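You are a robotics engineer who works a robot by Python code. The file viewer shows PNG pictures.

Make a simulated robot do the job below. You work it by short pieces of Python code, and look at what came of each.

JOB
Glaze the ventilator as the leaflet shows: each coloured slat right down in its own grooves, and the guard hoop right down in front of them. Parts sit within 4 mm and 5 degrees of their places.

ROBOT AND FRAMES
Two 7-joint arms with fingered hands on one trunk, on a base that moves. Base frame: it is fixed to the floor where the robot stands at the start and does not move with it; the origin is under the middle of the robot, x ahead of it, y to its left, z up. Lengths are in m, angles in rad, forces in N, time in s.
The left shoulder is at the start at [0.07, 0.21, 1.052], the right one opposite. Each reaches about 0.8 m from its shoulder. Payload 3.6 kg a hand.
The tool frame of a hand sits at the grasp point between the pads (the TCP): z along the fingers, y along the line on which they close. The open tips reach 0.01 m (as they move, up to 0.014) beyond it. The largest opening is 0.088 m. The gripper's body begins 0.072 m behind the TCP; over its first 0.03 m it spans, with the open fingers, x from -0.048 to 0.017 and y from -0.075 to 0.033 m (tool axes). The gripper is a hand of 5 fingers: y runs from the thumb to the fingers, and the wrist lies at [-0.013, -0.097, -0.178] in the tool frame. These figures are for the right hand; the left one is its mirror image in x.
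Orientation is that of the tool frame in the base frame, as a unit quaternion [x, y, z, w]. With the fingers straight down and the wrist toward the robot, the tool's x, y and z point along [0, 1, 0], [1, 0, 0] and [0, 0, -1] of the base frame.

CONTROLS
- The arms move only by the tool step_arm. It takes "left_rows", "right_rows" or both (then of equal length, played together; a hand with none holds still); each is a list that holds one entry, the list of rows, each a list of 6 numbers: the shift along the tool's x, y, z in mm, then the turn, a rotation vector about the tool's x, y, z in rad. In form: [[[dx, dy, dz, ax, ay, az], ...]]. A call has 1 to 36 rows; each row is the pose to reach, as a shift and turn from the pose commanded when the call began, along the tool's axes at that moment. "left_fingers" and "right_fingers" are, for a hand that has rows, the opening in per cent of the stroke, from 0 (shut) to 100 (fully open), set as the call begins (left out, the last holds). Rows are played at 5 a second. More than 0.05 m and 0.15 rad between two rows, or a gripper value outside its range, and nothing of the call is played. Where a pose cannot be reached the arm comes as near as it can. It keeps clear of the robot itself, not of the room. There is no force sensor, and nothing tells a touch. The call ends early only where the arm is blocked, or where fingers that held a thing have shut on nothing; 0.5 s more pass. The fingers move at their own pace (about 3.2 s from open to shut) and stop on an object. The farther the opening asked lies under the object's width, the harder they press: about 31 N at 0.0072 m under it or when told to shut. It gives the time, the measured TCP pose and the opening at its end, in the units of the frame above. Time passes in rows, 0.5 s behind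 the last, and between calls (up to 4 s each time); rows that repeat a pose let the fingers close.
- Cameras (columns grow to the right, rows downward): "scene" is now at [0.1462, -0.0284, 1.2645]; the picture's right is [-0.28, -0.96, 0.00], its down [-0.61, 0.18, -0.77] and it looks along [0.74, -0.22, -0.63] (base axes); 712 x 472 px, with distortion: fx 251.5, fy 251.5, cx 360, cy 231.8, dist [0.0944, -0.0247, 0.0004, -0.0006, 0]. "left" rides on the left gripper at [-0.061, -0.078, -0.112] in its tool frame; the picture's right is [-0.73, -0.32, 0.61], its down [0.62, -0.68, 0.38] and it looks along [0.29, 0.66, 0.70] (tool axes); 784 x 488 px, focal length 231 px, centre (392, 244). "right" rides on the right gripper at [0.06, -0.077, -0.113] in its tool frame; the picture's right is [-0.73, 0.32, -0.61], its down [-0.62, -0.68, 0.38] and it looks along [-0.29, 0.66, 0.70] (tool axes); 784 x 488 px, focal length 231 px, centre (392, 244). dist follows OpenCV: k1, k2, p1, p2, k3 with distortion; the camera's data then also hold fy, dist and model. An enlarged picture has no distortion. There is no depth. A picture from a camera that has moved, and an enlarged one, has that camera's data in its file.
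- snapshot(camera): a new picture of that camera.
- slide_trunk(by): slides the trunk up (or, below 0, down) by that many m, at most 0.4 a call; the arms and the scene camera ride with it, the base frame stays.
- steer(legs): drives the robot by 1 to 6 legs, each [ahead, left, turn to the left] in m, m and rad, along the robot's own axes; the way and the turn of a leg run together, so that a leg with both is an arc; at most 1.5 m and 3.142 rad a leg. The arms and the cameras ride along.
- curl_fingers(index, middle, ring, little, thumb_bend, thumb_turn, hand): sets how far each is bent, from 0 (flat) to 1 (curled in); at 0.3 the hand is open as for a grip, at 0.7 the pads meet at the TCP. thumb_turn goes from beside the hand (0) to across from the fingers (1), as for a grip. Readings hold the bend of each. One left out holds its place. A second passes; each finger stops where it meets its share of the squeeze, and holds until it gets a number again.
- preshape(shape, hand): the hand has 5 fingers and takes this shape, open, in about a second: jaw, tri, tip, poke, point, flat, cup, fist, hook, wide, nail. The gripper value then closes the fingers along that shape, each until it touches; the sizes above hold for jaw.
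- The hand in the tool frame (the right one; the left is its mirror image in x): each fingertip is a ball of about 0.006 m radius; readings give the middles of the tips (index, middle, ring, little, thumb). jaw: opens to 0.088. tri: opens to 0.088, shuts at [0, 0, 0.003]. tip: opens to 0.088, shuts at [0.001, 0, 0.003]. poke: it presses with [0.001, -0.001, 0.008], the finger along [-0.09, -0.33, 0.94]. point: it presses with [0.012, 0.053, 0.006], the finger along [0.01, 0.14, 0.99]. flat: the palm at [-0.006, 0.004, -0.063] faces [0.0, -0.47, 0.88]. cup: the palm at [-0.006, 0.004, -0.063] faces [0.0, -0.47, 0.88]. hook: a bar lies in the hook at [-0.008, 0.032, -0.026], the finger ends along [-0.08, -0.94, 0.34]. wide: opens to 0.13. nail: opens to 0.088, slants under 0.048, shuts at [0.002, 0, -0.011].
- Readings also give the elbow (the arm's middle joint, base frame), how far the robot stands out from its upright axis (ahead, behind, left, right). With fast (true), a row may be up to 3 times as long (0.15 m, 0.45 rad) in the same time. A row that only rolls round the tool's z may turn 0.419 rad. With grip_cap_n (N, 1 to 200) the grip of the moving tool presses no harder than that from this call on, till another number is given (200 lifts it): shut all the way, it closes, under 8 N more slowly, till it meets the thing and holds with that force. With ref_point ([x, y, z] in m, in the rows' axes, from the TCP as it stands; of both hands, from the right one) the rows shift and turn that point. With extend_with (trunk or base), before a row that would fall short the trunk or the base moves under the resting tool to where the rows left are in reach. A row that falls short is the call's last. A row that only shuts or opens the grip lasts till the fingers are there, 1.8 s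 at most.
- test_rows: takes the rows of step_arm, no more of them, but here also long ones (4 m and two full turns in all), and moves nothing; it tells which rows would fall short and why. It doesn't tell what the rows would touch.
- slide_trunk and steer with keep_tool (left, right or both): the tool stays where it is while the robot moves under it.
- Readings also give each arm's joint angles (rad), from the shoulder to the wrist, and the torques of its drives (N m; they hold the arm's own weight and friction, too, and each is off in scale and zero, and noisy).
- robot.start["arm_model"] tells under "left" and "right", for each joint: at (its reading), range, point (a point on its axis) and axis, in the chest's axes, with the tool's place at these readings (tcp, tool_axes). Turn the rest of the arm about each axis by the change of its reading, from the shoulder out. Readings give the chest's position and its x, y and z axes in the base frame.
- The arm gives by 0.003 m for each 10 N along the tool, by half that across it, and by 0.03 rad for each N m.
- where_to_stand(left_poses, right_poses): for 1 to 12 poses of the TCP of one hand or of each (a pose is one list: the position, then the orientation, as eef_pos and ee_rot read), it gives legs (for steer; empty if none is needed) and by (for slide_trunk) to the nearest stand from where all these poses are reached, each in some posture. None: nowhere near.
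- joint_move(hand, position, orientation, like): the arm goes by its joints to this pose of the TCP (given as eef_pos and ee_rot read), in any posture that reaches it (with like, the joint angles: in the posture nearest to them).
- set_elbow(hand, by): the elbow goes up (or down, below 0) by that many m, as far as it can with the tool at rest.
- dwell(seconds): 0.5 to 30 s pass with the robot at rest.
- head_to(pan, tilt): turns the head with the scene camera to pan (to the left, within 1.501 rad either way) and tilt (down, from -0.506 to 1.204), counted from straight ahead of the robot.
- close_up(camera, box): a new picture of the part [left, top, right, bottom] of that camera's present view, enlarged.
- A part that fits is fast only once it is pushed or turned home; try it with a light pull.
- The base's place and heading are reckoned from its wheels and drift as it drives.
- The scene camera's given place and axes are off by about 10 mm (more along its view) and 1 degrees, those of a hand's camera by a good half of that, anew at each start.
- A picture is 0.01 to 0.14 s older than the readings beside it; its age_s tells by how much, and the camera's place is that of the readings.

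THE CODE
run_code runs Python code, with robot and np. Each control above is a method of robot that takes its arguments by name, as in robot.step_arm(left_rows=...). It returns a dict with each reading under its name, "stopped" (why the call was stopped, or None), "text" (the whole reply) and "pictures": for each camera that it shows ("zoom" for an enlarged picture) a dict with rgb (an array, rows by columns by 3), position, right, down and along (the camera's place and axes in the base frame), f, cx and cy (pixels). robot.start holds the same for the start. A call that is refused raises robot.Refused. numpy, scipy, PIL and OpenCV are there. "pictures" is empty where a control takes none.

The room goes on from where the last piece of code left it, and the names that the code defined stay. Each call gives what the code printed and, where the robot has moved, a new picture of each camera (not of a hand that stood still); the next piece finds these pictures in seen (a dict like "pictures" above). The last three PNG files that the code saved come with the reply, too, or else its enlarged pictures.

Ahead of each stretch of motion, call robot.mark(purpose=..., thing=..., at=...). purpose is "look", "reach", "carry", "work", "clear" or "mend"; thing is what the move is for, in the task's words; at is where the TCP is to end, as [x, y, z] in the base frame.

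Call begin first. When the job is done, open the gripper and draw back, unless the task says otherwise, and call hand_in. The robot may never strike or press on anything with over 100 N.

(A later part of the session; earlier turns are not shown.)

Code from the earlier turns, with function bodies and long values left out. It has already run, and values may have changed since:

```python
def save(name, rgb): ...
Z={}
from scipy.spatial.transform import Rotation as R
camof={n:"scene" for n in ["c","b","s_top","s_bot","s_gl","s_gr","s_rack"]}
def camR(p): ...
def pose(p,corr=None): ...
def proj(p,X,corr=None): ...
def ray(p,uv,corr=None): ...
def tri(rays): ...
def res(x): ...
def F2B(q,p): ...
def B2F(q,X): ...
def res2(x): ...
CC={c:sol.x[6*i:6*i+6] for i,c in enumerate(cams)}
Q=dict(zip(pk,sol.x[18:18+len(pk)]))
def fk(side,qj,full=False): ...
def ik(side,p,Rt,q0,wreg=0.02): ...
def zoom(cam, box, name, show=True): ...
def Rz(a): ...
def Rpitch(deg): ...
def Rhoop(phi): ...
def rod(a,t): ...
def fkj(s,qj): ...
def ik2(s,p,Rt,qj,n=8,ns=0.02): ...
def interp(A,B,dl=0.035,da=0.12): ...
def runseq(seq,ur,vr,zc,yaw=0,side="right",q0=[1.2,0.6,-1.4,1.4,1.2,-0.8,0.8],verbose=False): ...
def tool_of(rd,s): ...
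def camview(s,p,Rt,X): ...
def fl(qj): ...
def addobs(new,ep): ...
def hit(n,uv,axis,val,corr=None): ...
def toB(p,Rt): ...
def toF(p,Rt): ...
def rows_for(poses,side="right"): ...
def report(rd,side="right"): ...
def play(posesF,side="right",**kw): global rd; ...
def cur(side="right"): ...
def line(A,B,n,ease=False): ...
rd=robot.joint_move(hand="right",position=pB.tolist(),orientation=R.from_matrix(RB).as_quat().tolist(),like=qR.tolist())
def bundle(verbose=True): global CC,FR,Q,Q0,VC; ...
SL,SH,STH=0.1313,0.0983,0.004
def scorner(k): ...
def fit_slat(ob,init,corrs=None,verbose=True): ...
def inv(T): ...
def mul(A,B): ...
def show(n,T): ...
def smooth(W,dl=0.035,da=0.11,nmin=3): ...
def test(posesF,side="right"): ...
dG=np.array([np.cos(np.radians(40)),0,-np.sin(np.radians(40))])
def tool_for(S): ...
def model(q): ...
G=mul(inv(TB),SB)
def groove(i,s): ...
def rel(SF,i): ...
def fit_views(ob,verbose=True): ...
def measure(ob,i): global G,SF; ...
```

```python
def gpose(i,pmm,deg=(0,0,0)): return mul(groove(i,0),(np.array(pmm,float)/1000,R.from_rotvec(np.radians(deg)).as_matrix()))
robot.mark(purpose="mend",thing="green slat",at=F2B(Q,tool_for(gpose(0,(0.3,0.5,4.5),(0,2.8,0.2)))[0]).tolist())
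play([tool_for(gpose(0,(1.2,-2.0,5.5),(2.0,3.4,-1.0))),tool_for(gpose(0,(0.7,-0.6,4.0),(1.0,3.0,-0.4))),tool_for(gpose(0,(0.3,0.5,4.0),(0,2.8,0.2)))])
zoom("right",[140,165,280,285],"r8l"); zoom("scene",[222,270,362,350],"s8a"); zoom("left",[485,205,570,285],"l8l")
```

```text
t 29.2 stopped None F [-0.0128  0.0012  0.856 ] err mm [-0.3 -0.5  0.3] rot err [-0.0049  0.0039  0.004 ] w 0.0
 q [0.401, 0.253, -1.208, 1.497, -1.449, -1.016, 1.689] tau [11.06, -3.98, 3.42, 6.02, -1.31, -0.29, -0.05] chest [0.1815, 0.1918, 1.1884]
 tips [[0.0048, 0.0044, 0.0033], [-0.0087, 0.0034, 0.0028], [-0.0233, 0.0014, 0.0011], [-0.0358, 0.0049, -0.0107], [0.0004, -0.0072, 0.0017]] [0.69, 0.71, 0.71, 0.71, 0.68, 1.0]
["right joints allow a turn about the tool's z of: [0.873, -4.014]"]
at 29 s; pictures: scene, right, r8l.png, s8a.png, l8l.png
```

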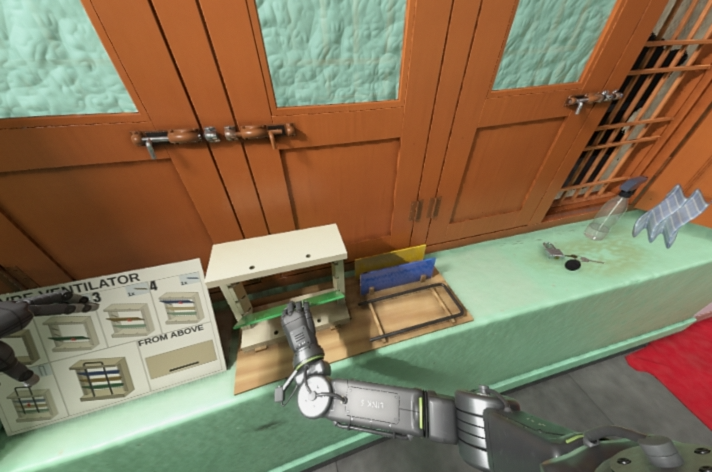

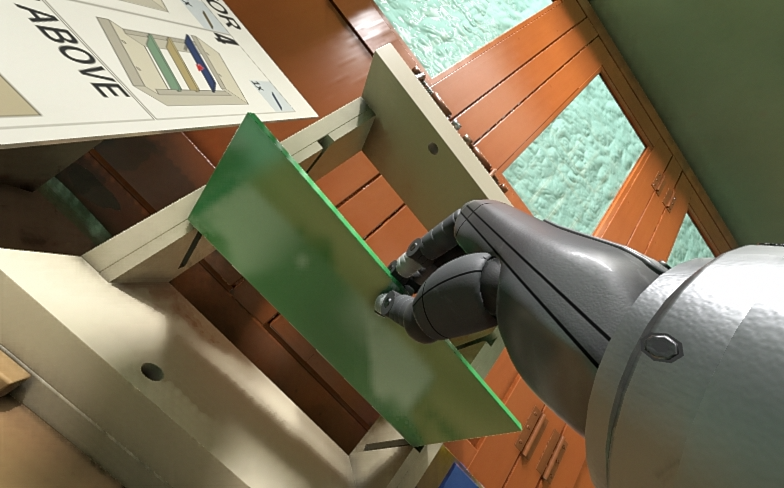

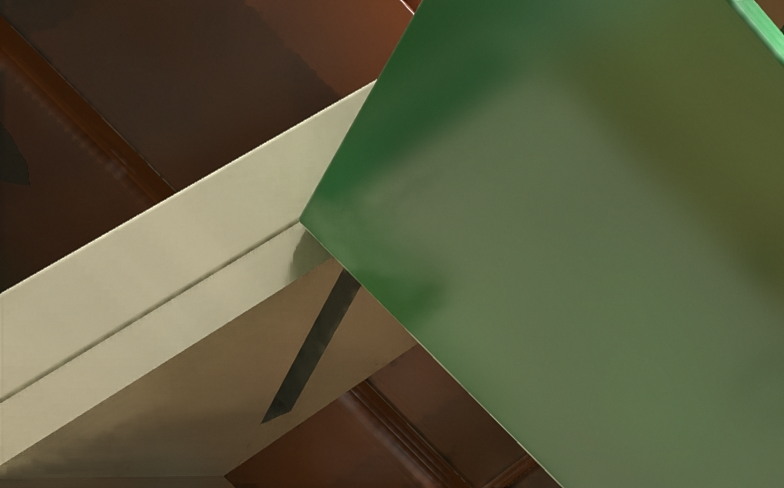

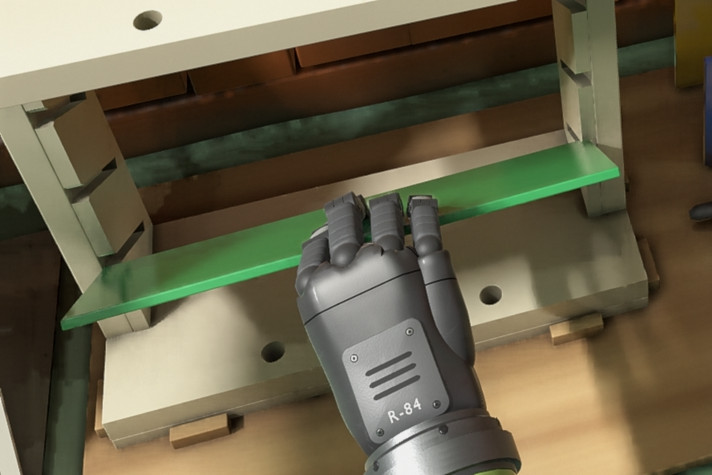

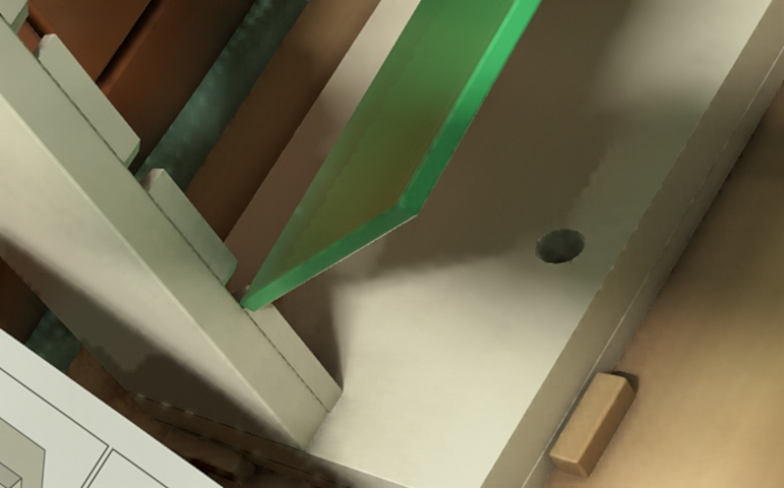

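```python
zoom("right",[130,60,600,487],"r8a"); zoom("right",[320,385,470,487],"r8r"); zoom("left",[530,135,590,195],"l8r")
```

```text
at 29 s; pictures: r8a.png, r8r.png, l8r.png
```

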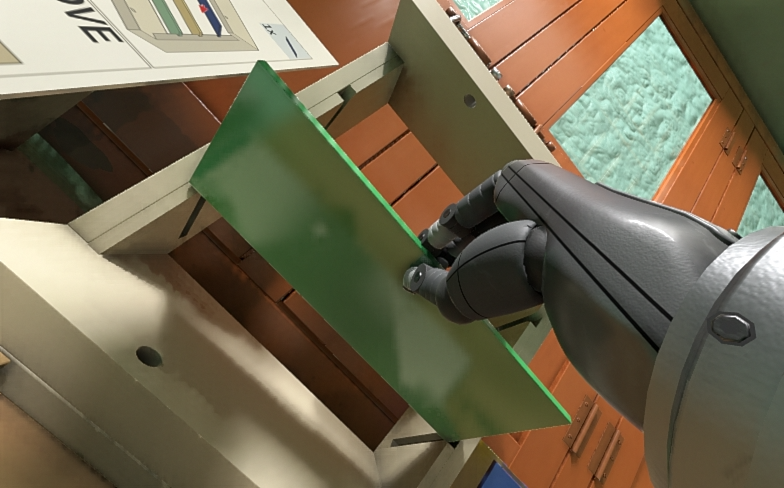

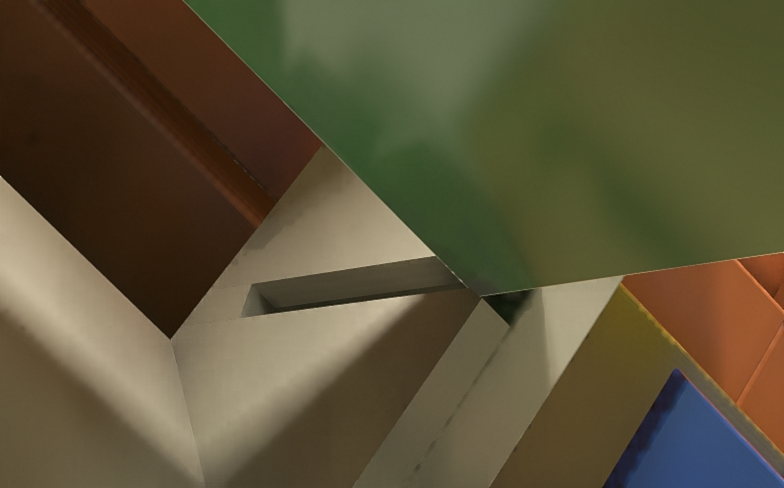

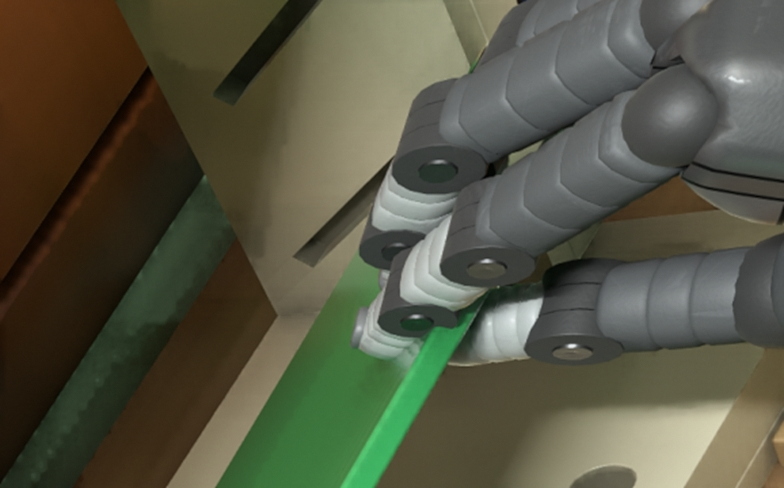

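```python
measure({"r8l":{"LB-":(299,220),"LE-0":(261,424),"LE+0":(291,410),"LPb":(223,476)},
"r8r":{"RPb":(173,341),"RE-0":(240,318),"RE+0":(253,284),"RMl0":(482,299),"RMlg0":(510,328)},
"r8a":{"LT-":(258,60),"RT-":(568,424),"BHL":(149,357)},
"s8a":{"LT+":(60,322),"LT-":(63,331),"LB+":(104,268),"RT+":(618,167),"RT-":(619,177),"RB+":(589,141),"BHL":(273,352),"BHR":(490.5,295),"THL":(148,20),"BFL":(102,428),"LPb":(154,224),"RPi":(588,218)},
"l8l":{"LB+":(240,305),"LB-":(254,311),"LT+":(398,203),"LT-":(418,214),"BHL":(560,246),"LPi":(343,392),"LMu0":(237,260),"LMl1":(161,169),"LMu1":(140,141),"LMl2":(54,34)}},0)
```

```text
scene [-0.      0.0003  0.0004  0.0004  0.0004  0.0011] max res 3.4
right [-0.0001 -0.0002 -0.0009 -0.0004 -0.0006 -0.0007] max res 1.9
left [ 0.0004 -0.0002 -0.0002  0.0006  0.0001  0.0003] max res 1.7
res [-0.3 -1.8 -0.   1.1  1.8  1.1  2.2 -0.2  1.  -0.5  0.   1.4  1.4  0.9  2.1 -1.4 -1.3 -1.6  1.2 -1.  -0.1  0.4  0.6  2.  -2.5  0.2]
slat in tool [  4.7 -27.4  85.3] [17.19  2.77 11.3 ]
slat in groove frame [ 1.4 -2.5  6.7] [ 1.62  1.73 -1.34]
corners [('LB0', [132.7, -5.5, 2.6]), ('RB0', [-129.8, 0.6, 10.7]), ('LT0', [129.7, -2.7, -95.6]), ('RT0', [-132.7, 3.4, -87.5])]
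at 29 s; pictures: none, as the robot has not moved
```

```python
T=tool_for(gpose(0,(-0.2,-2.5,2.2),(1.6,3.3,-1.34)))
robot.mark(purpose="mend",thing="green slat",at=F2B(Q,T[0]).tolist())
play(line(cur(),T,3,True))
zoom("right",[130,60,600,487],"r9a"); zoom("scene",[222,270,362,350],"s9a"); zoom("left",[485,205,570,285],"l9l")
```

```text
t 29.9 stopped None F [-0.0158 -0.002   0.8584] err mm [ 0.2  0.4 -0.1] rot err [ 0.0003  0.0006 -0.0014] w 0.0
 q [0.396, 0.276, -1.21, 1.522, -1.456, -1.011, 1.717] tau [11.22, -2.68, 3.87, 6.09, -1.32, -0.41, -0.09] chest [0.1815, 0.1918, 1.1885]
 tips [[0.0048, 0.0044, 0.0033], [-0.0087, 0.0034, 0.0028], [-0.0233, 0.0014, 0.0011], [-0.0352, 0.0043, -0.0102], [0.0004, -0.0072, 0.0017]] [0.69, 0.71, 0.71, 0.71, 0.68, 1.0]
["right joints allow a turn about the tool's z of: [1.047, -4.014]"]
at 30 s; pictures: scene, right, r9a.png, s9a.png, l9l.png
```

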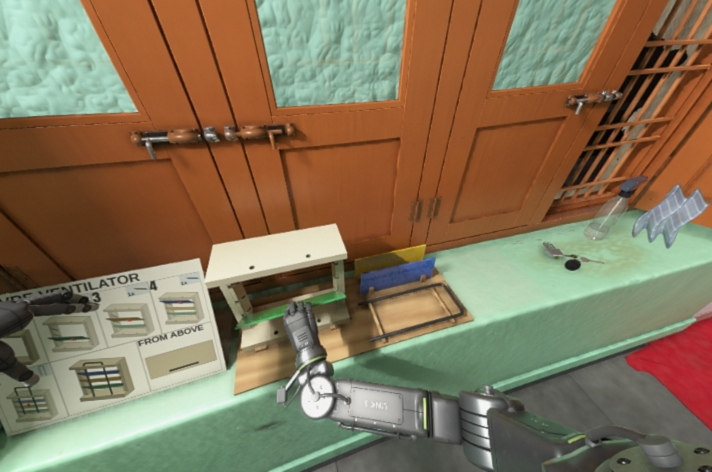

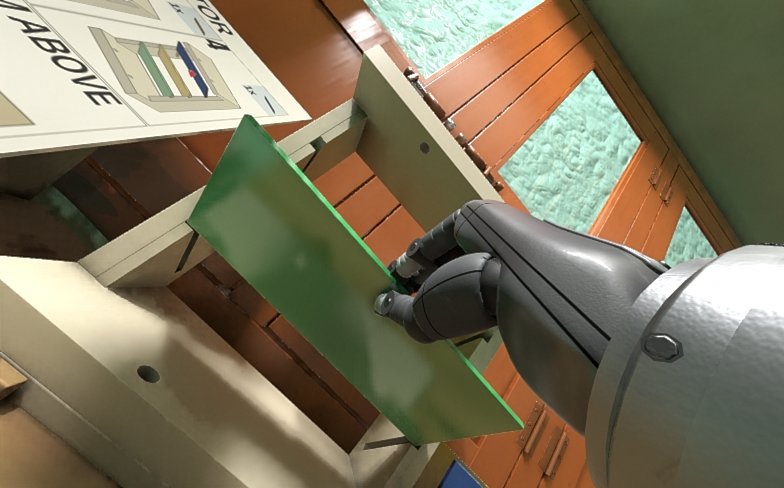

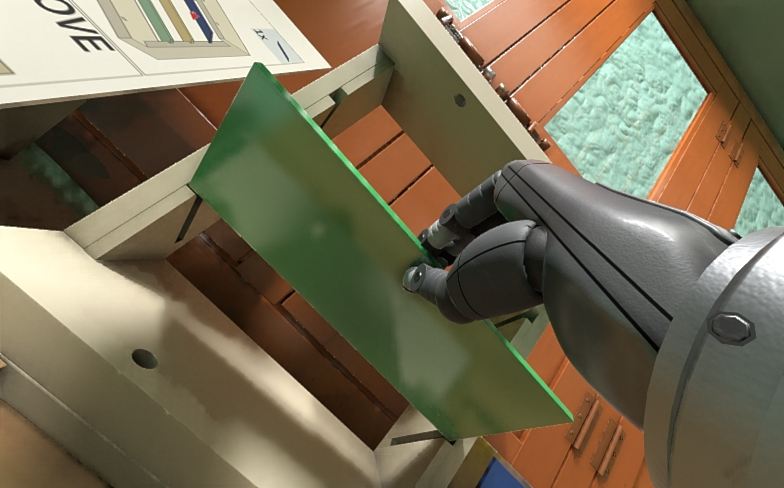

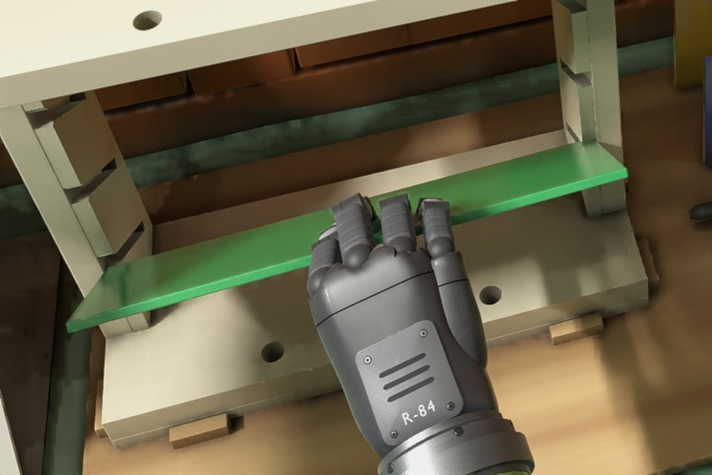

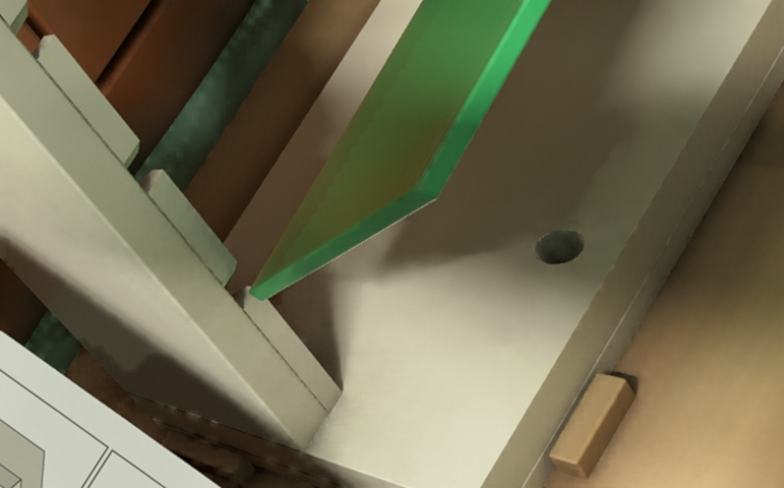

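```python
measure({"r9a":{"LT-":(254,63),"RT-":(571,421),"LB-":(189,186),"BHL":(145,359),"LE-0":(175,242),"LPi":(97,261),"LPo":(65,230),"RPb":(373,450),"RE-0":(390,445),"RMl0":(444,438)},
"s9a":{"LT+":(66,324),"LT-":(69,333),"LB+":(106,267),"RT+":(626,168),"RT-":(627,177),"RB+":(590,141),"BHL":(273,352),"BHR":(490.5,295),"THL":(147.5,20),"BFL":(102,428),"LPb":(154,224),"RPi":(588,218)},
"l9l":{"LB+":(249,293),"LB-":(262,301),"LT+":(417,188),"LT-":(436,198),"BHL":(559.5,247),"LPi":(342,393),"LMu0":(236,261),"LMl1":(161,170),"LMu1":(139,142),"LMl2":(54,35)}},0)
```

```text
scene [0.     0.0003 0.0004 0.0003 0.0002 0.0012] max res 3.4
right [-0.0001 -0.0002 -0.0015 -0.001  -0.0013 -0.0009] max res 1.5
left [ 0.0003 -0.0001 -0.0002  0.0004  0.0002 -0.0002] max res 1.7
res [-0.8 -0.2 -0.4  0.3 -0.3 -2.6  0.9  0.  -0.2 -0.3  0.   2.5  0.7  0.9  1.4 -0.3  2.  -2.1 -0.1  0.3 -0.3 -0.3  0.4  0.4 -1.4 -0.2]
slat in tool [  3.2 -27.3  85.1] [16.91  1.83 10.88]
slat in groove frame [-0.8 -1.9  2.5] [ 1.04  2.31 -1.19]
corners [('LB0', [130.3, -4.6, -2.8]), ('RB0', [-132.0, 0.7, 7.9]), ('LT0', [126.4, -2.8, -101.0]), ('RT0', [-135.9, 2.6, -90.4])]
at 30 s; pictures: none, as the robot has not moved
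```

```python
T=tool_for(gpose(0,(-0.6,0.9,2.8),(0,2.2,0.3)))
play(line(cur(),T,3,True))
zoom("right",[130,60,600,487],"r10a"); zoom("scene",[222,270,362,350],"s10a"); zoom("left",[485,205,570,285],"l10l")
```

```text
t 30.8 stopped None F [-0.0146 -0.0022  0.8597] err mm [ 0.4 -0.1  0.4] rot err [-0.0011  0.0011 -0.0021] w 0.0
 q [0.396, 0.262, -1.208, 1.503, -1.478, -1.033, 1.744] tau [10.11, -3.47, 4.13, 6.01, -1.33, -0.6, -0.04] chest [0.1816, 0.1919, 1.1885]
 tips [[0.0048, 0.0044, 0.0033], [-0.0087, 0.0034, 0.0028], [-0.0229, 0.0006, 0.0008], [-0.0358, 0.0031, -0.0111], [0.0013, -0.0067, 0.0026]] [0.69, 0.71, 0.71, 0.72, 0.68, 1.0]
["right joints allow a turn about the tool's z of: [1.047, -4.014]"]
at 31 s; pictures: scene, r10a.png, s10a.png, l10l.png
```

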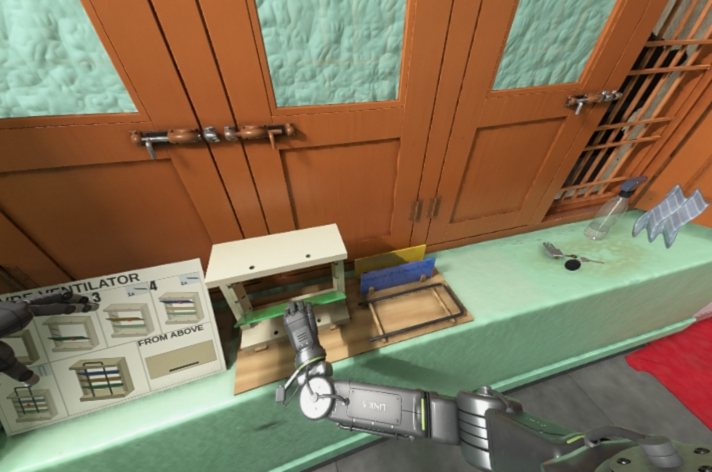

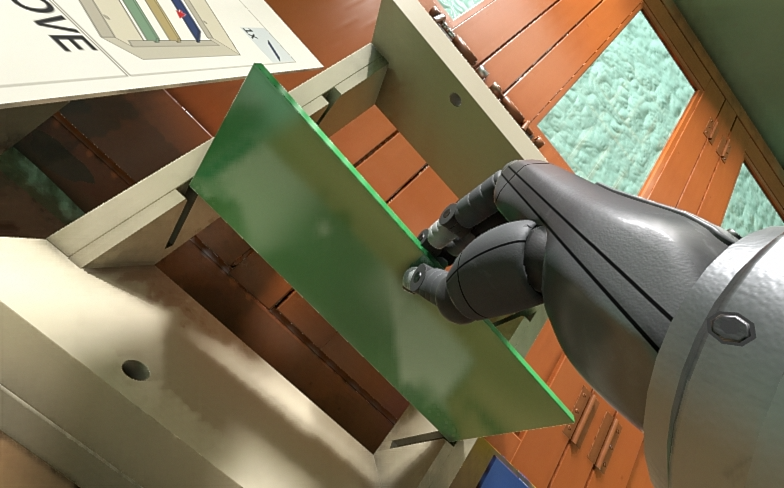

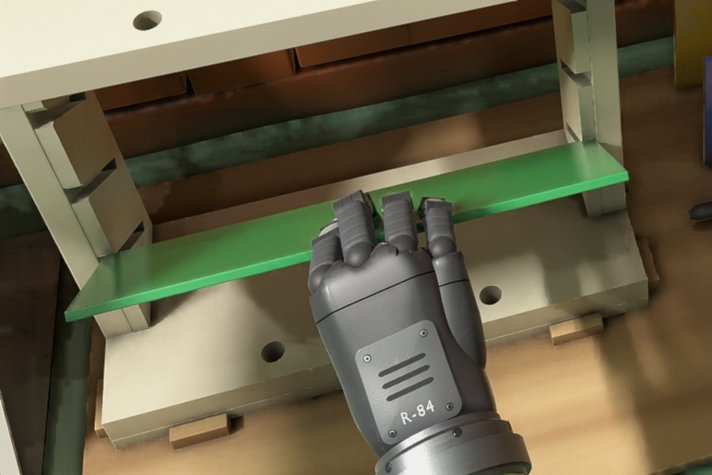

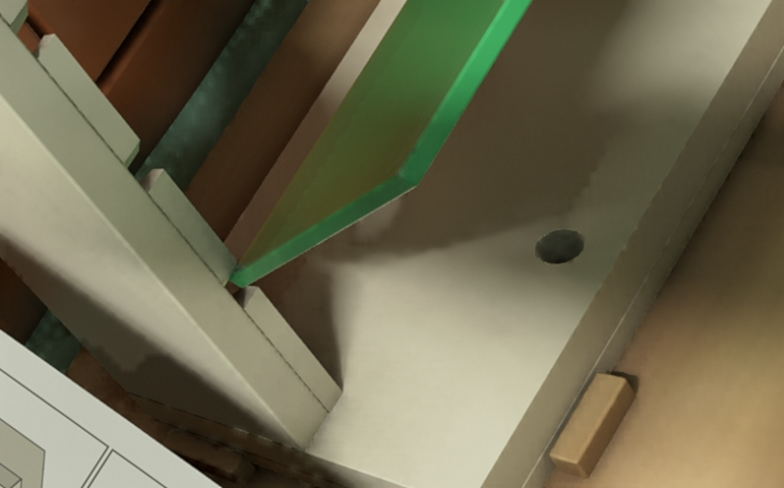

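```python
measure({"r10a":{"LT-":(254,64),"RT-":(571,422),"LB-":(190,185),"BHL":(135.5,370),"LE-0":(165,247),"LPi":(81,268),"LPo":(47,238),"RPb":(374,454),"RE-0":(390,448),"RMl0":(445,439)},
"s10a":{"LT+":(64,313),"LT-":(67,322),"LB+":(101,257),"RT+":(628,172),"RT-":(629,181),"RB+":(591,142),"BHL":(273,352),"BHR":(490.5,295),"THL":(147.5,20),"BFL":(102,428),"LPb":(154,224),"RPi":(588,218)},
"l10l":{"LB+":(230,279),"LB-":(244,288),"LT+":(397,176),"LT-":(415,187),"BHL":(559.5,247),"LPi":(342,393),"LMu0":(236,261),"LMl1":(161,170),"LMu1":(139,142),"LMl2":(54,35),"LMl0":(255,286)}},0)
E=mul(inv(groove(0,0)),SF); c=(E[0]+E[1]@scorner("LB0"))*1000; assert c[0]<132.3 and abs(c[1])<2.8
robot.mark(purpose="carry",thing="green slat",at=F2B(Q,tool_for(groove(0,0.073))[0]).tolist())
play([tool_for(gpose(0,(-0.6,0.5,s),(0,ry,0.1))) for s,ry in ((5,1.6),(8,1.0),(12,0.4),(18,0),(25,0),(32,0))])
zoom("right",[130,60,600,487],"r11a"); zoom("scene",[222,270,362,350],"s11a"); zoom("left",[485,205,570,285],"l11l")
```

```text
scene [0.0001 0.0003 0.0004 0.0003 0.0002 0.0012] max res 3.3
right [ 0.0002  0.0004  0.0001  0.0004 -0.0013 -0.0017] max res 1.6
left [ 0.0003 -0.0003 -0.0004  0.0003  0.0003 -0.0002] max res 1.6
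res [ 0.6 -1.4  1.   0.4 -1.2 -1.4  1.3  0.5 -0.1  0.2  3.1  0.9 -0.1  0.9  0.3 -0.2  1.5 -1.9 -0.3  2.  -1.8  0.7  0.5  0.2 -0.8 -1. ]
slat in tool [  3.7 -27.8  84.9] [17.16  2.03 10.97]
slat in groove frame [-0.9  0.8  2.6] [0.29 2.3  0.32]
corners [('LB0', [130.3, 1.5, -2.7]), ('RB0', [-132.1, 0.0, 7.9]), ('LT0', [126.3, 2.0, -100.9]), ('RT0', [-136.1, 0.5, -90.3])]
t 32.6 stopped None F [0.0072 0.0012 0.8389] err mm [ 0.1 -0.6 -1. ] rot err [0.0003 0.0016 0.0012] w 0.0
 q [0.435, 0.195, -1.213, 1.337, -1.517, -1.037, 1.813] tau [11.02, -3.47, 3.92, 5.73, -1.2, -0.69, -0.06] chest [0.1817, 0.192, 1.1885]
 tips [[0.0048, 0.0044, 0.0033], [-0.0087, 0.0034, 0.0028], [-0.0229, 0.0006, 0.0008], [-0.0358, 0.0031, -0.0111], [0.0013, -0.0067, 0.0026]] [0.69, 0.71, 0.71, 0.72, 0.68, 1.0]
["right joints allow a turn about the tool's z of: [0.873, -4.014]"]
at 33 s; pictures: scene, right, r11a.png, s11a.png, l11l.png
```

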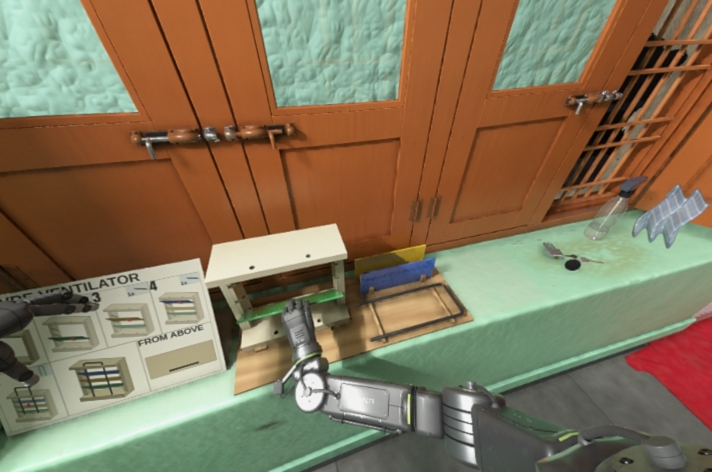

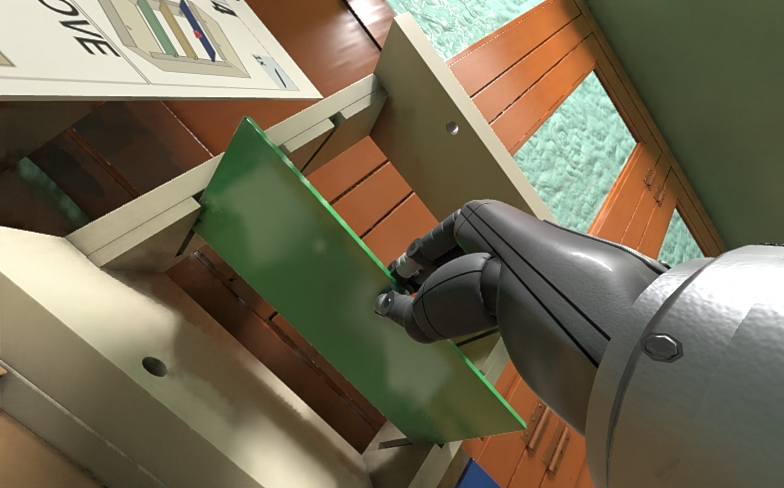

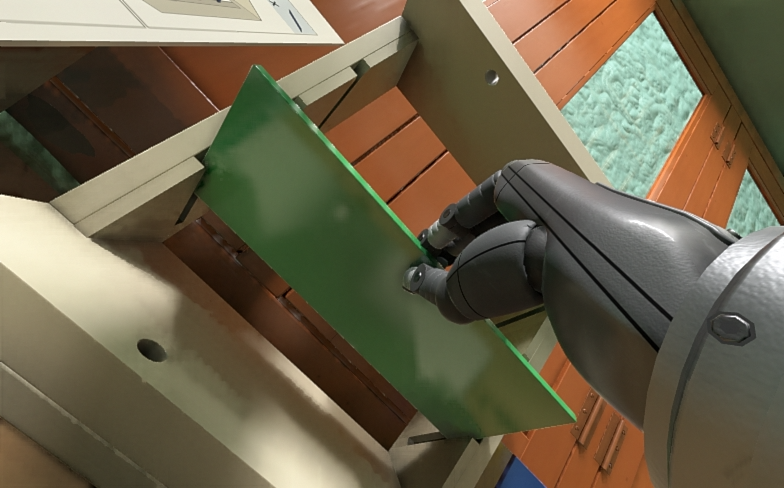

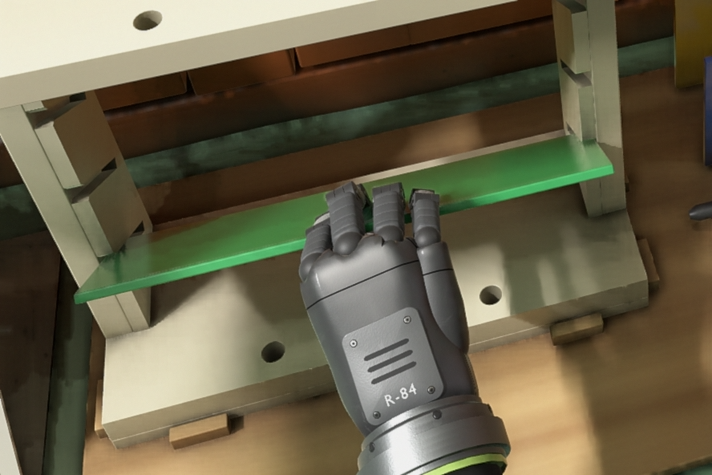

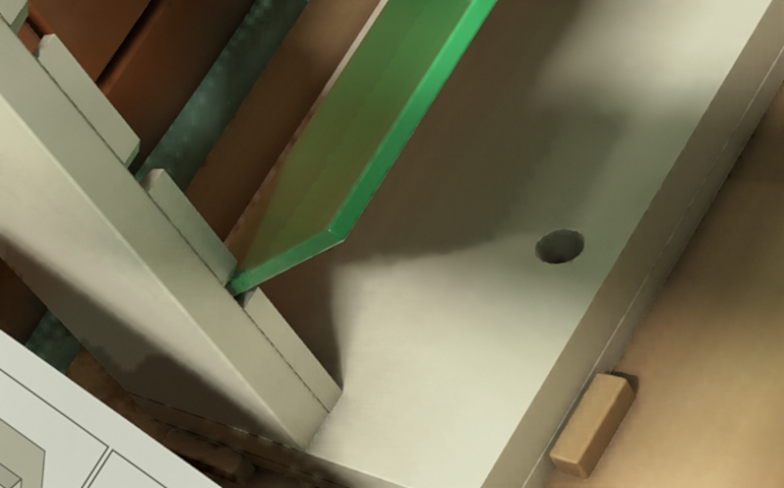

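```python
print((Q["geu"]-Q["pu"])/dG[0])
play([tool_for(gpose(0,(-0.2,0.3,s))) for s in (39,48,57,64,69,72,73.5)])
zoom("right",[60,30,600,487],"r12a"); zoom("scene",[222,270,362,350],"s12a"); zoom("left",[480,110,620,285],"l12l")
```

```text
0.07286170546580147
t 34.3 stopped None F [0.0376 0.0021 0.8133] err mm [-1.1 -0.1  0.2] rot err [ 0.0012 -0.0014  0.0015] w 0.0
 q [0.504, 0.108, -1.234, 1.073, -1.576, -1.03, 1.997] tau [12.4, -3.25, 3.93, 5.59, -0.85, -0.82, -0.07] chest [0.1818, 0.1921, 1.1885]
 tips [[0.0048, 0.0044, 0.0033], [-0.0103, 0.0033, 0.0033], [-0.0237, 0.0, 0.0011], [-0.0363, 0.002, -0.0111], [0.0013, -0.0067, 0.0026]] [0.69, 0.71, 0.71, 0.72, 0.68, 1.0]
["right joints allow a turn about the tool's z of: [0.698, -4.014]"]
at 34 s; pictures: scene, right, r12a.png, s12a.png, l12l.png
```

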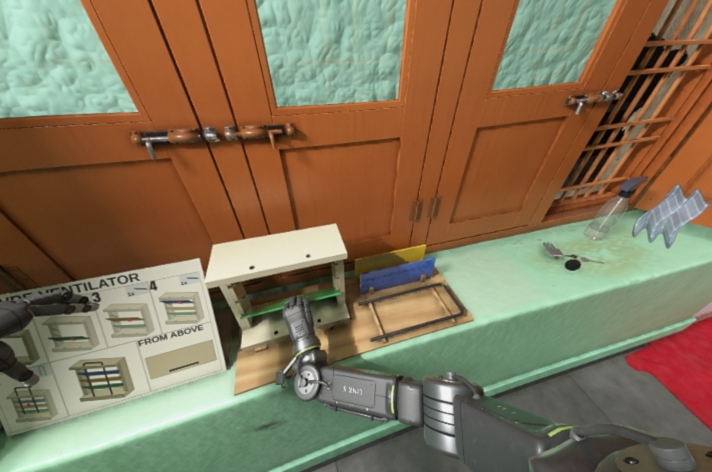

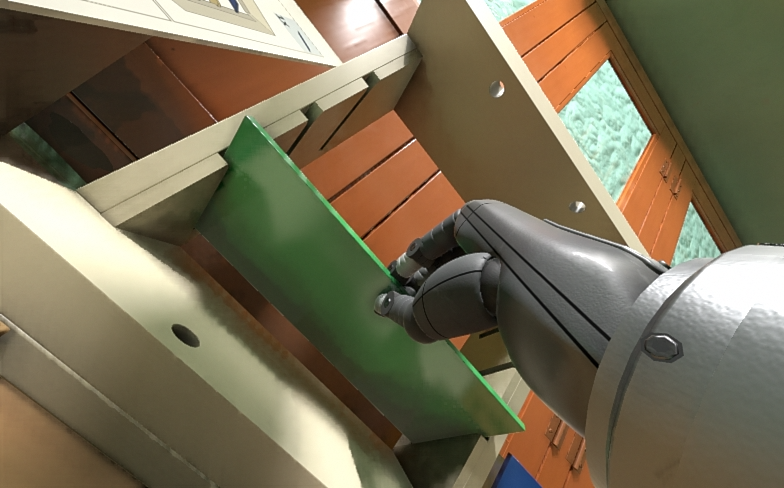

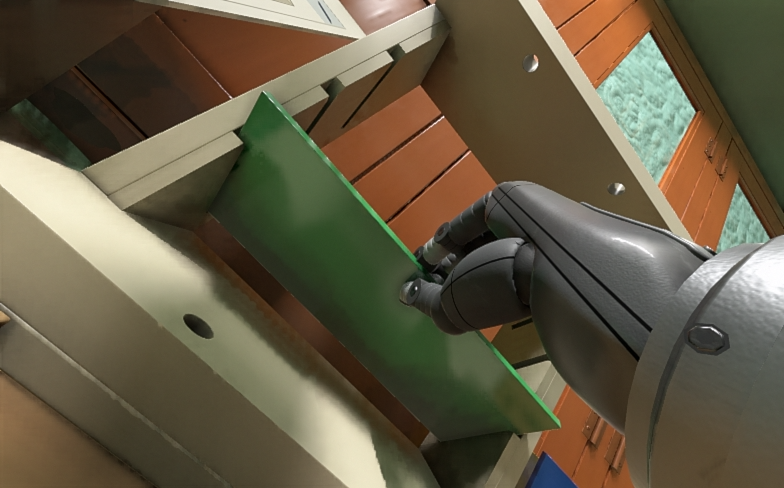

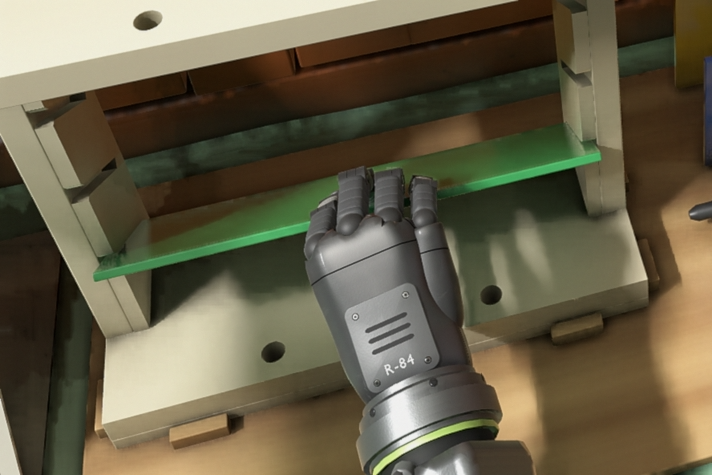

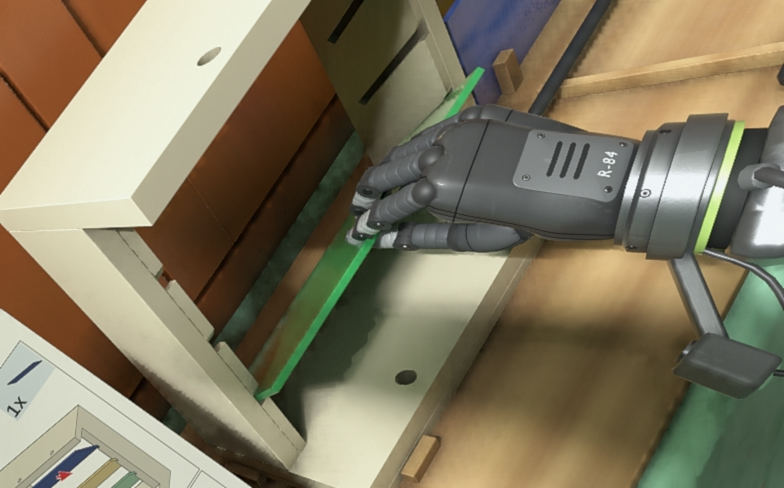

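```python
measure({"r12a":{"LT-":(261,92),"RT-":(557,429),"BHL":(199,326),"LPi":(122,210),"LPo":(81,171),"LMl0":(244,143),"LMlg0":(233,130)},
"s12a":{"LT+":(93,272),"LT-":(96,280),"RT+":(599,152),"RT-":(600,160),"BHL":(273,352),"BHR":(491,295),"THL":(148,20),"BFL":(102,428),"RPi":(588,218)},
"l12l":{"LT-":(278,394),"RT+":(478,67),"RT-":(484,70),"BHL":(405.5,377),"THL":(208.5,57),"TFL":(133,199),"TFLb":(152,225),"LPi":(305,442)}},0)
RD12=rd
zoom("left",[520,165,590,225],"l12f"); zoom("scene",[278,290,322,322],"s12f"); zoom("right",[370,185,500,300],"r12f")
```

```text
scene [-0.0002  0.0005  0.0004  0.0006  0.001   0.0018] max res 2.9
right [-0.0003 -0.0004  0.0001  0.0006 -0.0006 -0.0004] max res 0.8
left [-0.0007 -0.0004 -0.0011 -0.0003  0.0013  0.0006] max res 2.1
res [ 0.2  1.3  3.  -0.1 -0.2  1.8 -1.5  1.2  0.9  0.5  1.1 -0.6 -1.8 -1.9 -0.8  1.2 -1.4  1.5]
slat in tool [  0.8 -15.8  89. ] [ 9.95  0.91 11.08]
slat in groove frame [-0.3 12.4 72.7] [-7.42 -0.17  0.07]
corners [('LB0', [131.0, 12.6, 73.1]), ('RB0', [-131.6, 12.2, 72.3]), ('LT0', [131.3, -0.1, -24.4]), ('RT0', [-131.3, -0.5, -25.2])]
at 34 s; pictures: l12f.png, s12f.png, r12f.png
```

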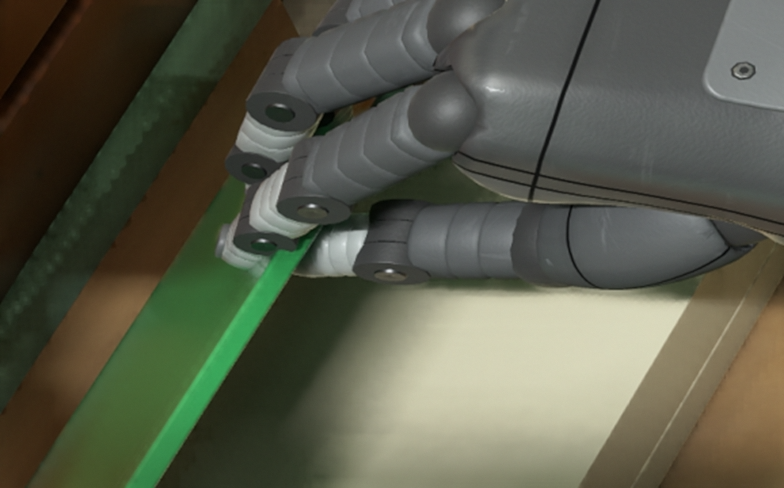

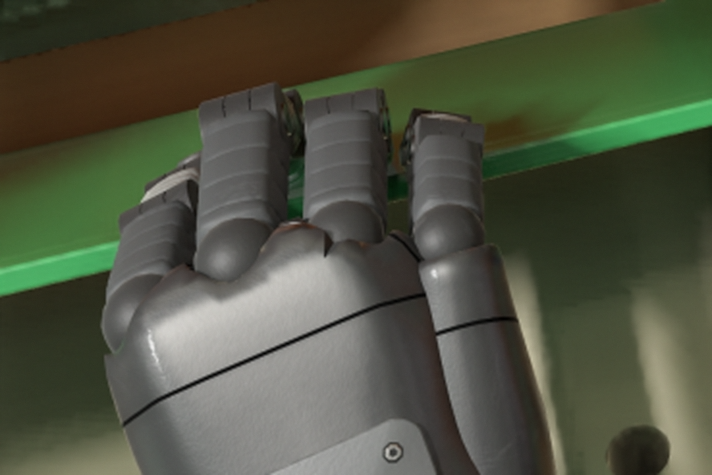

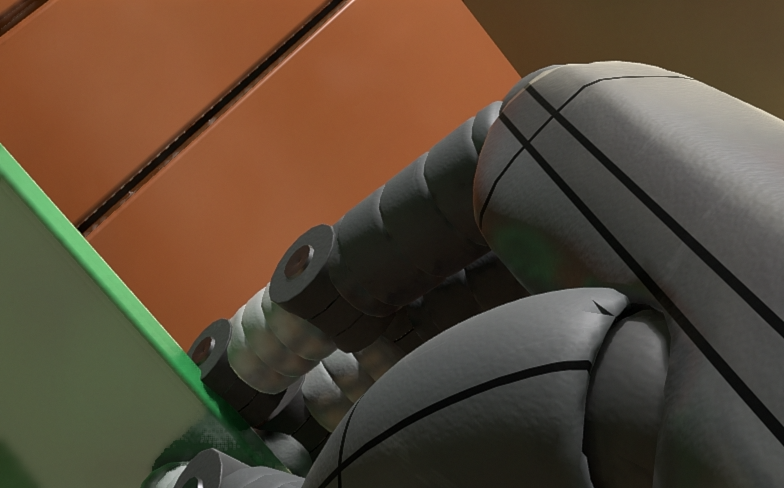

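```python
C12={"scene":CC["scene"]+[-0.0002,0.0005,0.0004,0.0006,0.001,0.0018],"right":CC["right"]+[-0.0003,-0.0004,0.0001,0.0006,-0.0006,-0.0004],"left":CC["left"]+[-0.0007,-0.0004,-0.0011,-0.0003,0.0013,0.0006]}
TB=tool_of(rd,"right")
def tri_o(o,C): return tri([ray(Z[n],uv,C[camof[n]]) for n,uv in o.items()])
for nm,o in {"iDIP":{"l12f":(262,244),"r12f":(204,349)},"iPIP":{"l12f":(312,211),"r12f":(300,261)},"mPIP":{"l12f":(280,113),"s12f":(203,135)},"mMCP":{"l12f":(462,15),"s12f":(228,248)},"iMCP":{"l12f":(443,112),"s12f":(135,315)}}.items():
    X,e=tri_o(o,C12); print(nm,"tool",(TB[1].T@(X-TB[0])*1000).round(1),"groove",(mul(inv(groove(0,0)),(B2F(Q,X),np.eye(3)))[0]*1000).round(1),np.round(e,4))
def hitg(n,uv,axis,val,i,C):
    c,d=ray(Z[n],uv,C[camof[n]]); I=inv(groove(i,0)); a=I[0]+I[1]@B2F(Q,c); b=I[0]+I[1]@B2F(Q,c+d)-a; return ((a+b*(val-a[axis])/b[axis])*1000).round(1)
for s in (-0.03,-0.04,-0.05): print([hitg("s12f",uv,2,s,0,C12) for uv in [(237,91),(345,93),(440,112),(170,170)]])
print("head edge in blue groove frame",mul(inv(groove(2,0)),(np.array([0,0,Q["zt"]-Q["tt"]]),np.eye(3)))[0]*1000)
```

```text
iDIP tool [12.9  9.9 -7.9] groove [ 16.7   5.4 -26.6] [0.0004 0.0004]
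iPIP tool [ 14.6  16.2 -28.2] groove [ 19.7   4.8 -47.8] [0.0003 0.0003]
mPIP tool [ -3.4  29.2 -24.7] groove [  4.4  21.4 -49.3] [0.0009 0.0009]
mMCP tool [ -7.5  30.1 -66.6] groove [  0.6  10.4 -89.8] [0.0005 0.0005]
iMCP tool [ 10.5  25.5 -65.9] groove [ 17.4   3.  -86.6] [0. 0.]
[array([ -1.3,  24.8, -30. ]), array([-19.9,  19.9, -30. ]), array([-35.9,  12.5, -30. ]), array([ 12.7,  13.6, -30. ])]
[array([ -2. ,  26.7, -40. ]), array([-20.3,  21.9, -40. ]), array([-36.1,  14.6, -40. ]), array([ 11.8,  15.6, -40. ])]
[array([ -2.7,  28.6, -50. ]), array([-20.8,  23.9, -50. ]), array([-36.3,  16.6, -50. ]), array([ 10.9,  17.7, -50. ])]
head edge in blue groove frame [  0.      16.1393 -78.888 ]
at 34 s; pictures: none, as the robot has not moved
```

```python
def Gnom(depth,rx=6,rz=13):
    Rg=R.from_rotvec(np.radians([rx,0,rz])).as_matrix(); return np.array([0.002,-0.001,0.002])+Rg@np.array([0,0,SH-depth]),Rg
def rack(i,h=0): return np.array([Q["su"]+i*Q["sp"],Q["sv"],Q["sz"]-SH+h]),Rpitch(90)
p0,R0=cur()
robot.mark(purpose="clear",thing="green slat",at=F2B(Q,p0-0.035*dG).tolist())
play([cur()],fingers=20)
G=Gnom(0.015)
robot.mark(purpose="reach",thing="yellow slat",at=F2B(Q,tool_for(rack(2))[0]).tolist())
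rl=R.from_rotvec([0,0,np.radians(-12)]).as_matrix()
W=[cur(),(p0-0.03*dG,R0),(np.array([-0.025,-0.07,0.87]),Rpitch(32)@rl),(np.array([-0.015,-0.25,0.895]),Rpitch(52)@rl),(np.array([0.09,-0.335,0.88]),Rpitch(77)@rl),tool_for(rack(2,0.036))]
path=smooth(W); r=test(path)
if "every row is in reach" in r["text"]:
    play(path)
    zoom("right",[120,110,540,470],"r13a"); zoom("left",[545,35,615,110],"l13b"); zoom("scene",[222,270,362,350],"s13a")
```

```text
t 35.6 stopped None F [0.0395 0.0024 0.8138] err mm [0.7 0.2 0.7] rot err [ 0.0003 -0.0028  0.0009] w 0.0191
 q [0.508, 0.106, -1.236, 1.066, -1.578, -1.031, 2.002] tau [9.96, -3.48, 2.86, 4.68, -0.54, -0.44, -0.05] chest [0.1814, 0.1921, 1.1885]
 tips [[0.0051, 0.0149, 0.0027], [-0.0092, 0.015, 0.0042], [-0.024, 0.0141, -0.0005], [-0.0362, 0.016, -0.0103], [-0.0009, -0.0169, 0.002]] [0.62, 0.62, 0.63, 0.62, 0.6, 1.0]
["right joints allow a turn about the tool's z of: [0.698, -4.014]"]
18 every row is in reach
right fingertips at the last pose, as now bent (base frame): [[0.85, -0.222, 0.829], [0.851, -0.236, 0.828], [0.851, -0.25, 0.832], [0.853, -0.262, 0.843], [0.818, -0.229, 0.827]]
t 40.5 stopped None F [ 0.1573 -0.3426  0.8296] err mm [-0.8 -0.5 -1.2] rot err [-0.002  -0.0023  0.0006] w 0.0185
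 q [1.143, 0.6, -1.34, 0.733, 1.464, -0.552, -0.188] tau [15.64, 1.48, 4.43, 1.57, 0.04, 0.55, 0.01] chest [0.1812, 0.1904, 1.1879]
 tips [[0.0051, 0.0149, 0.0027], [-0.0092, 0.015, 0.0042], [-0.0232, 0.0152, -0.0012], [-0.0364, 0.0168, -0.0102], [-0.0008, -0.0146, 0.0018]] [0.62, 0.62, 0.63, 0.62, 0.62, 1.0]
["right joints allow a turn about the tool's z of: [0.0, 0.0]"]
at 41 s; pictures: scene, right, r13a.png, l13b.png, s13a.png
```

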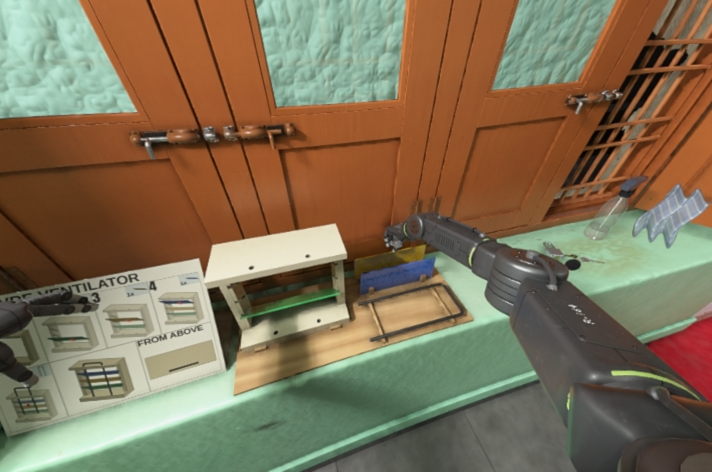

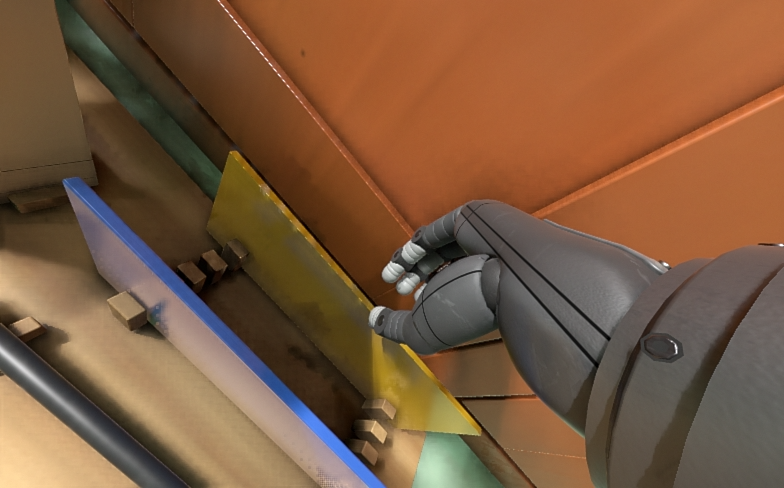

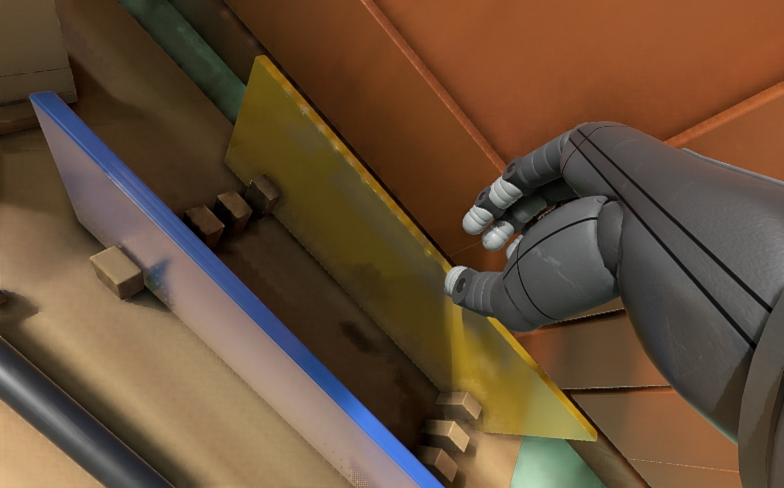

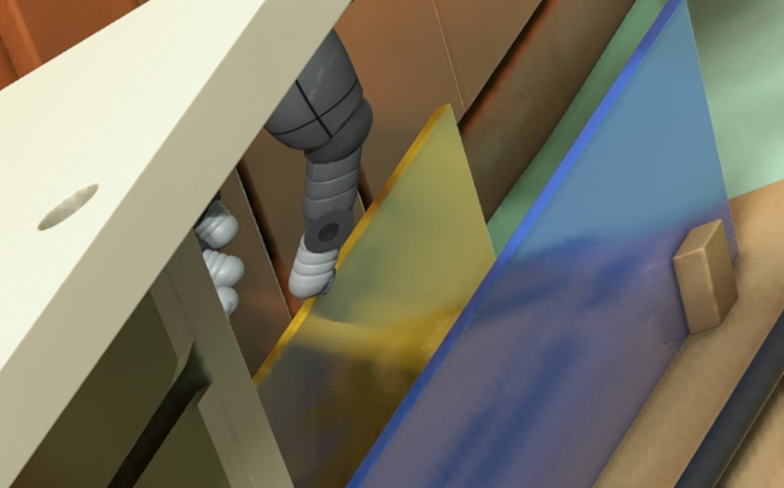

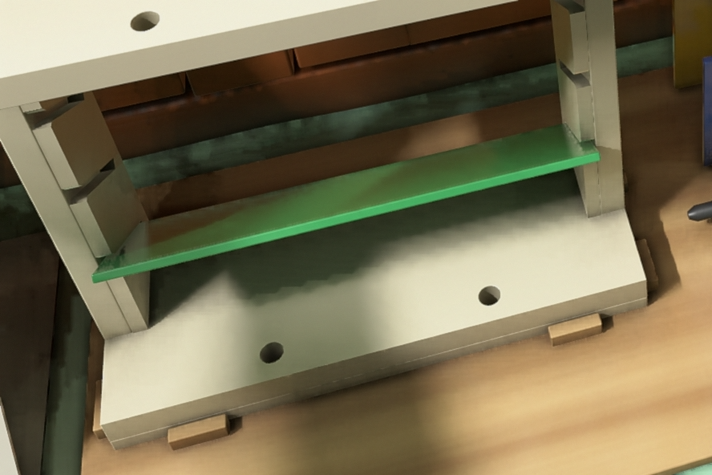

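```python
SB=fit_slat({"r13a":{"LT-":(255,57),"RT-":(595,441),"LB-":(224,162),"RB-":(478,432)},"l13b":{"RT-":(451,107)}},toB(*rack(2)))
E=mul(inv(rack(2)),toF(*SB)); show("yellow vs nominal",E); top=(E[0]+E[1]@[0,0,-SH]-[0,0,-SH])*1000; print("top centre off",top)
path=line(cur(),tool_for(rack(2)),5,True); r=test(path)
if "every row is in reach" in r["text"] and np.abs(top).max()<2.5:
    play(path,fingers=17); play([cur()],fingers=0)
    zoom("right",[120,90,560,470],"r14a")
```

```text
res [ 0.9  1.6 -3.3 -0.6 -1.2 -0.8 -1.1 -1.4 -0.8 -2.9]
yellow vs nominal [-0.1 -1.9  1.7] [ 0.34  0.52 -0.12]
top centre off [-0.9561 -1.3388  1.7244]
5 every row is in reach
right fingertips at the last pose, as now bent (base frame): [[0.85, -0.222, 0.793], [0.851, -0.236, 0.792], [0.852, -0.25, 0.796], [0.854, -0.262, 0.807], [0.82, -0.229, 0.791]]
t 42.6 stopped None F [ 0.1574 -0.3419  0.7955] err mm [-0.7  0.1  0.7] rot err [-0.002  -0.0023  0.0006] w 0.0156
 q [1.086, 0.499, -1.262, 0.541, 1.559, -0.515, -0.394] tau [16.48, 2.3, 3.42, 1.79, 0.02, 0.53, -0.04] chest [0.1812, 0.1904, 1.1879]
 tips [[0.0048, 0.0146, 0.0036], [-0.009, 0.0144, 0.003], [-0.0232, 0.0137, -0.0006], [-0.0362, 0.0157, -0.0097], [0.0004, -0.0132, 0.002]] [0.63, 0.63, 0.63, 0.63, 0.63, 1.0]
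["right joints allow a turn about the tool's z of: [0.0, 0.0]"]
t 44.2 stopped None F [ 0.1581 -0.3416  0.7929] err mm [ 0.1  0.5 -1.9] rot err [-0.0027  0.0005  0.0035] w 0.0001
 q [1.084, 0.499, -1.26, 0.543, 1.56, -0.515, -0.398] tau [16.3, 2.23, 4.09, 1.73, 0.24, 0.51, -0.05] chest [0.1815, 0.1904, 1.1879]
 tips [[0.0049, 0.0051, 0.0038], [-0.0109, 0.0034, 0.0018], [-0.0224, 0.0004, 0.0001], [-0.0357, 0.0021, -0.0097], [0.002, -0.0054, 0.0014]] [0.68, 0.71, 0.72, 0.72, 0.68, 1.0]
["right joints allow a turn about the tool's z of: [0.0, 0.0]"]
at 44 s; pictures: scene, right, r14a.png
```

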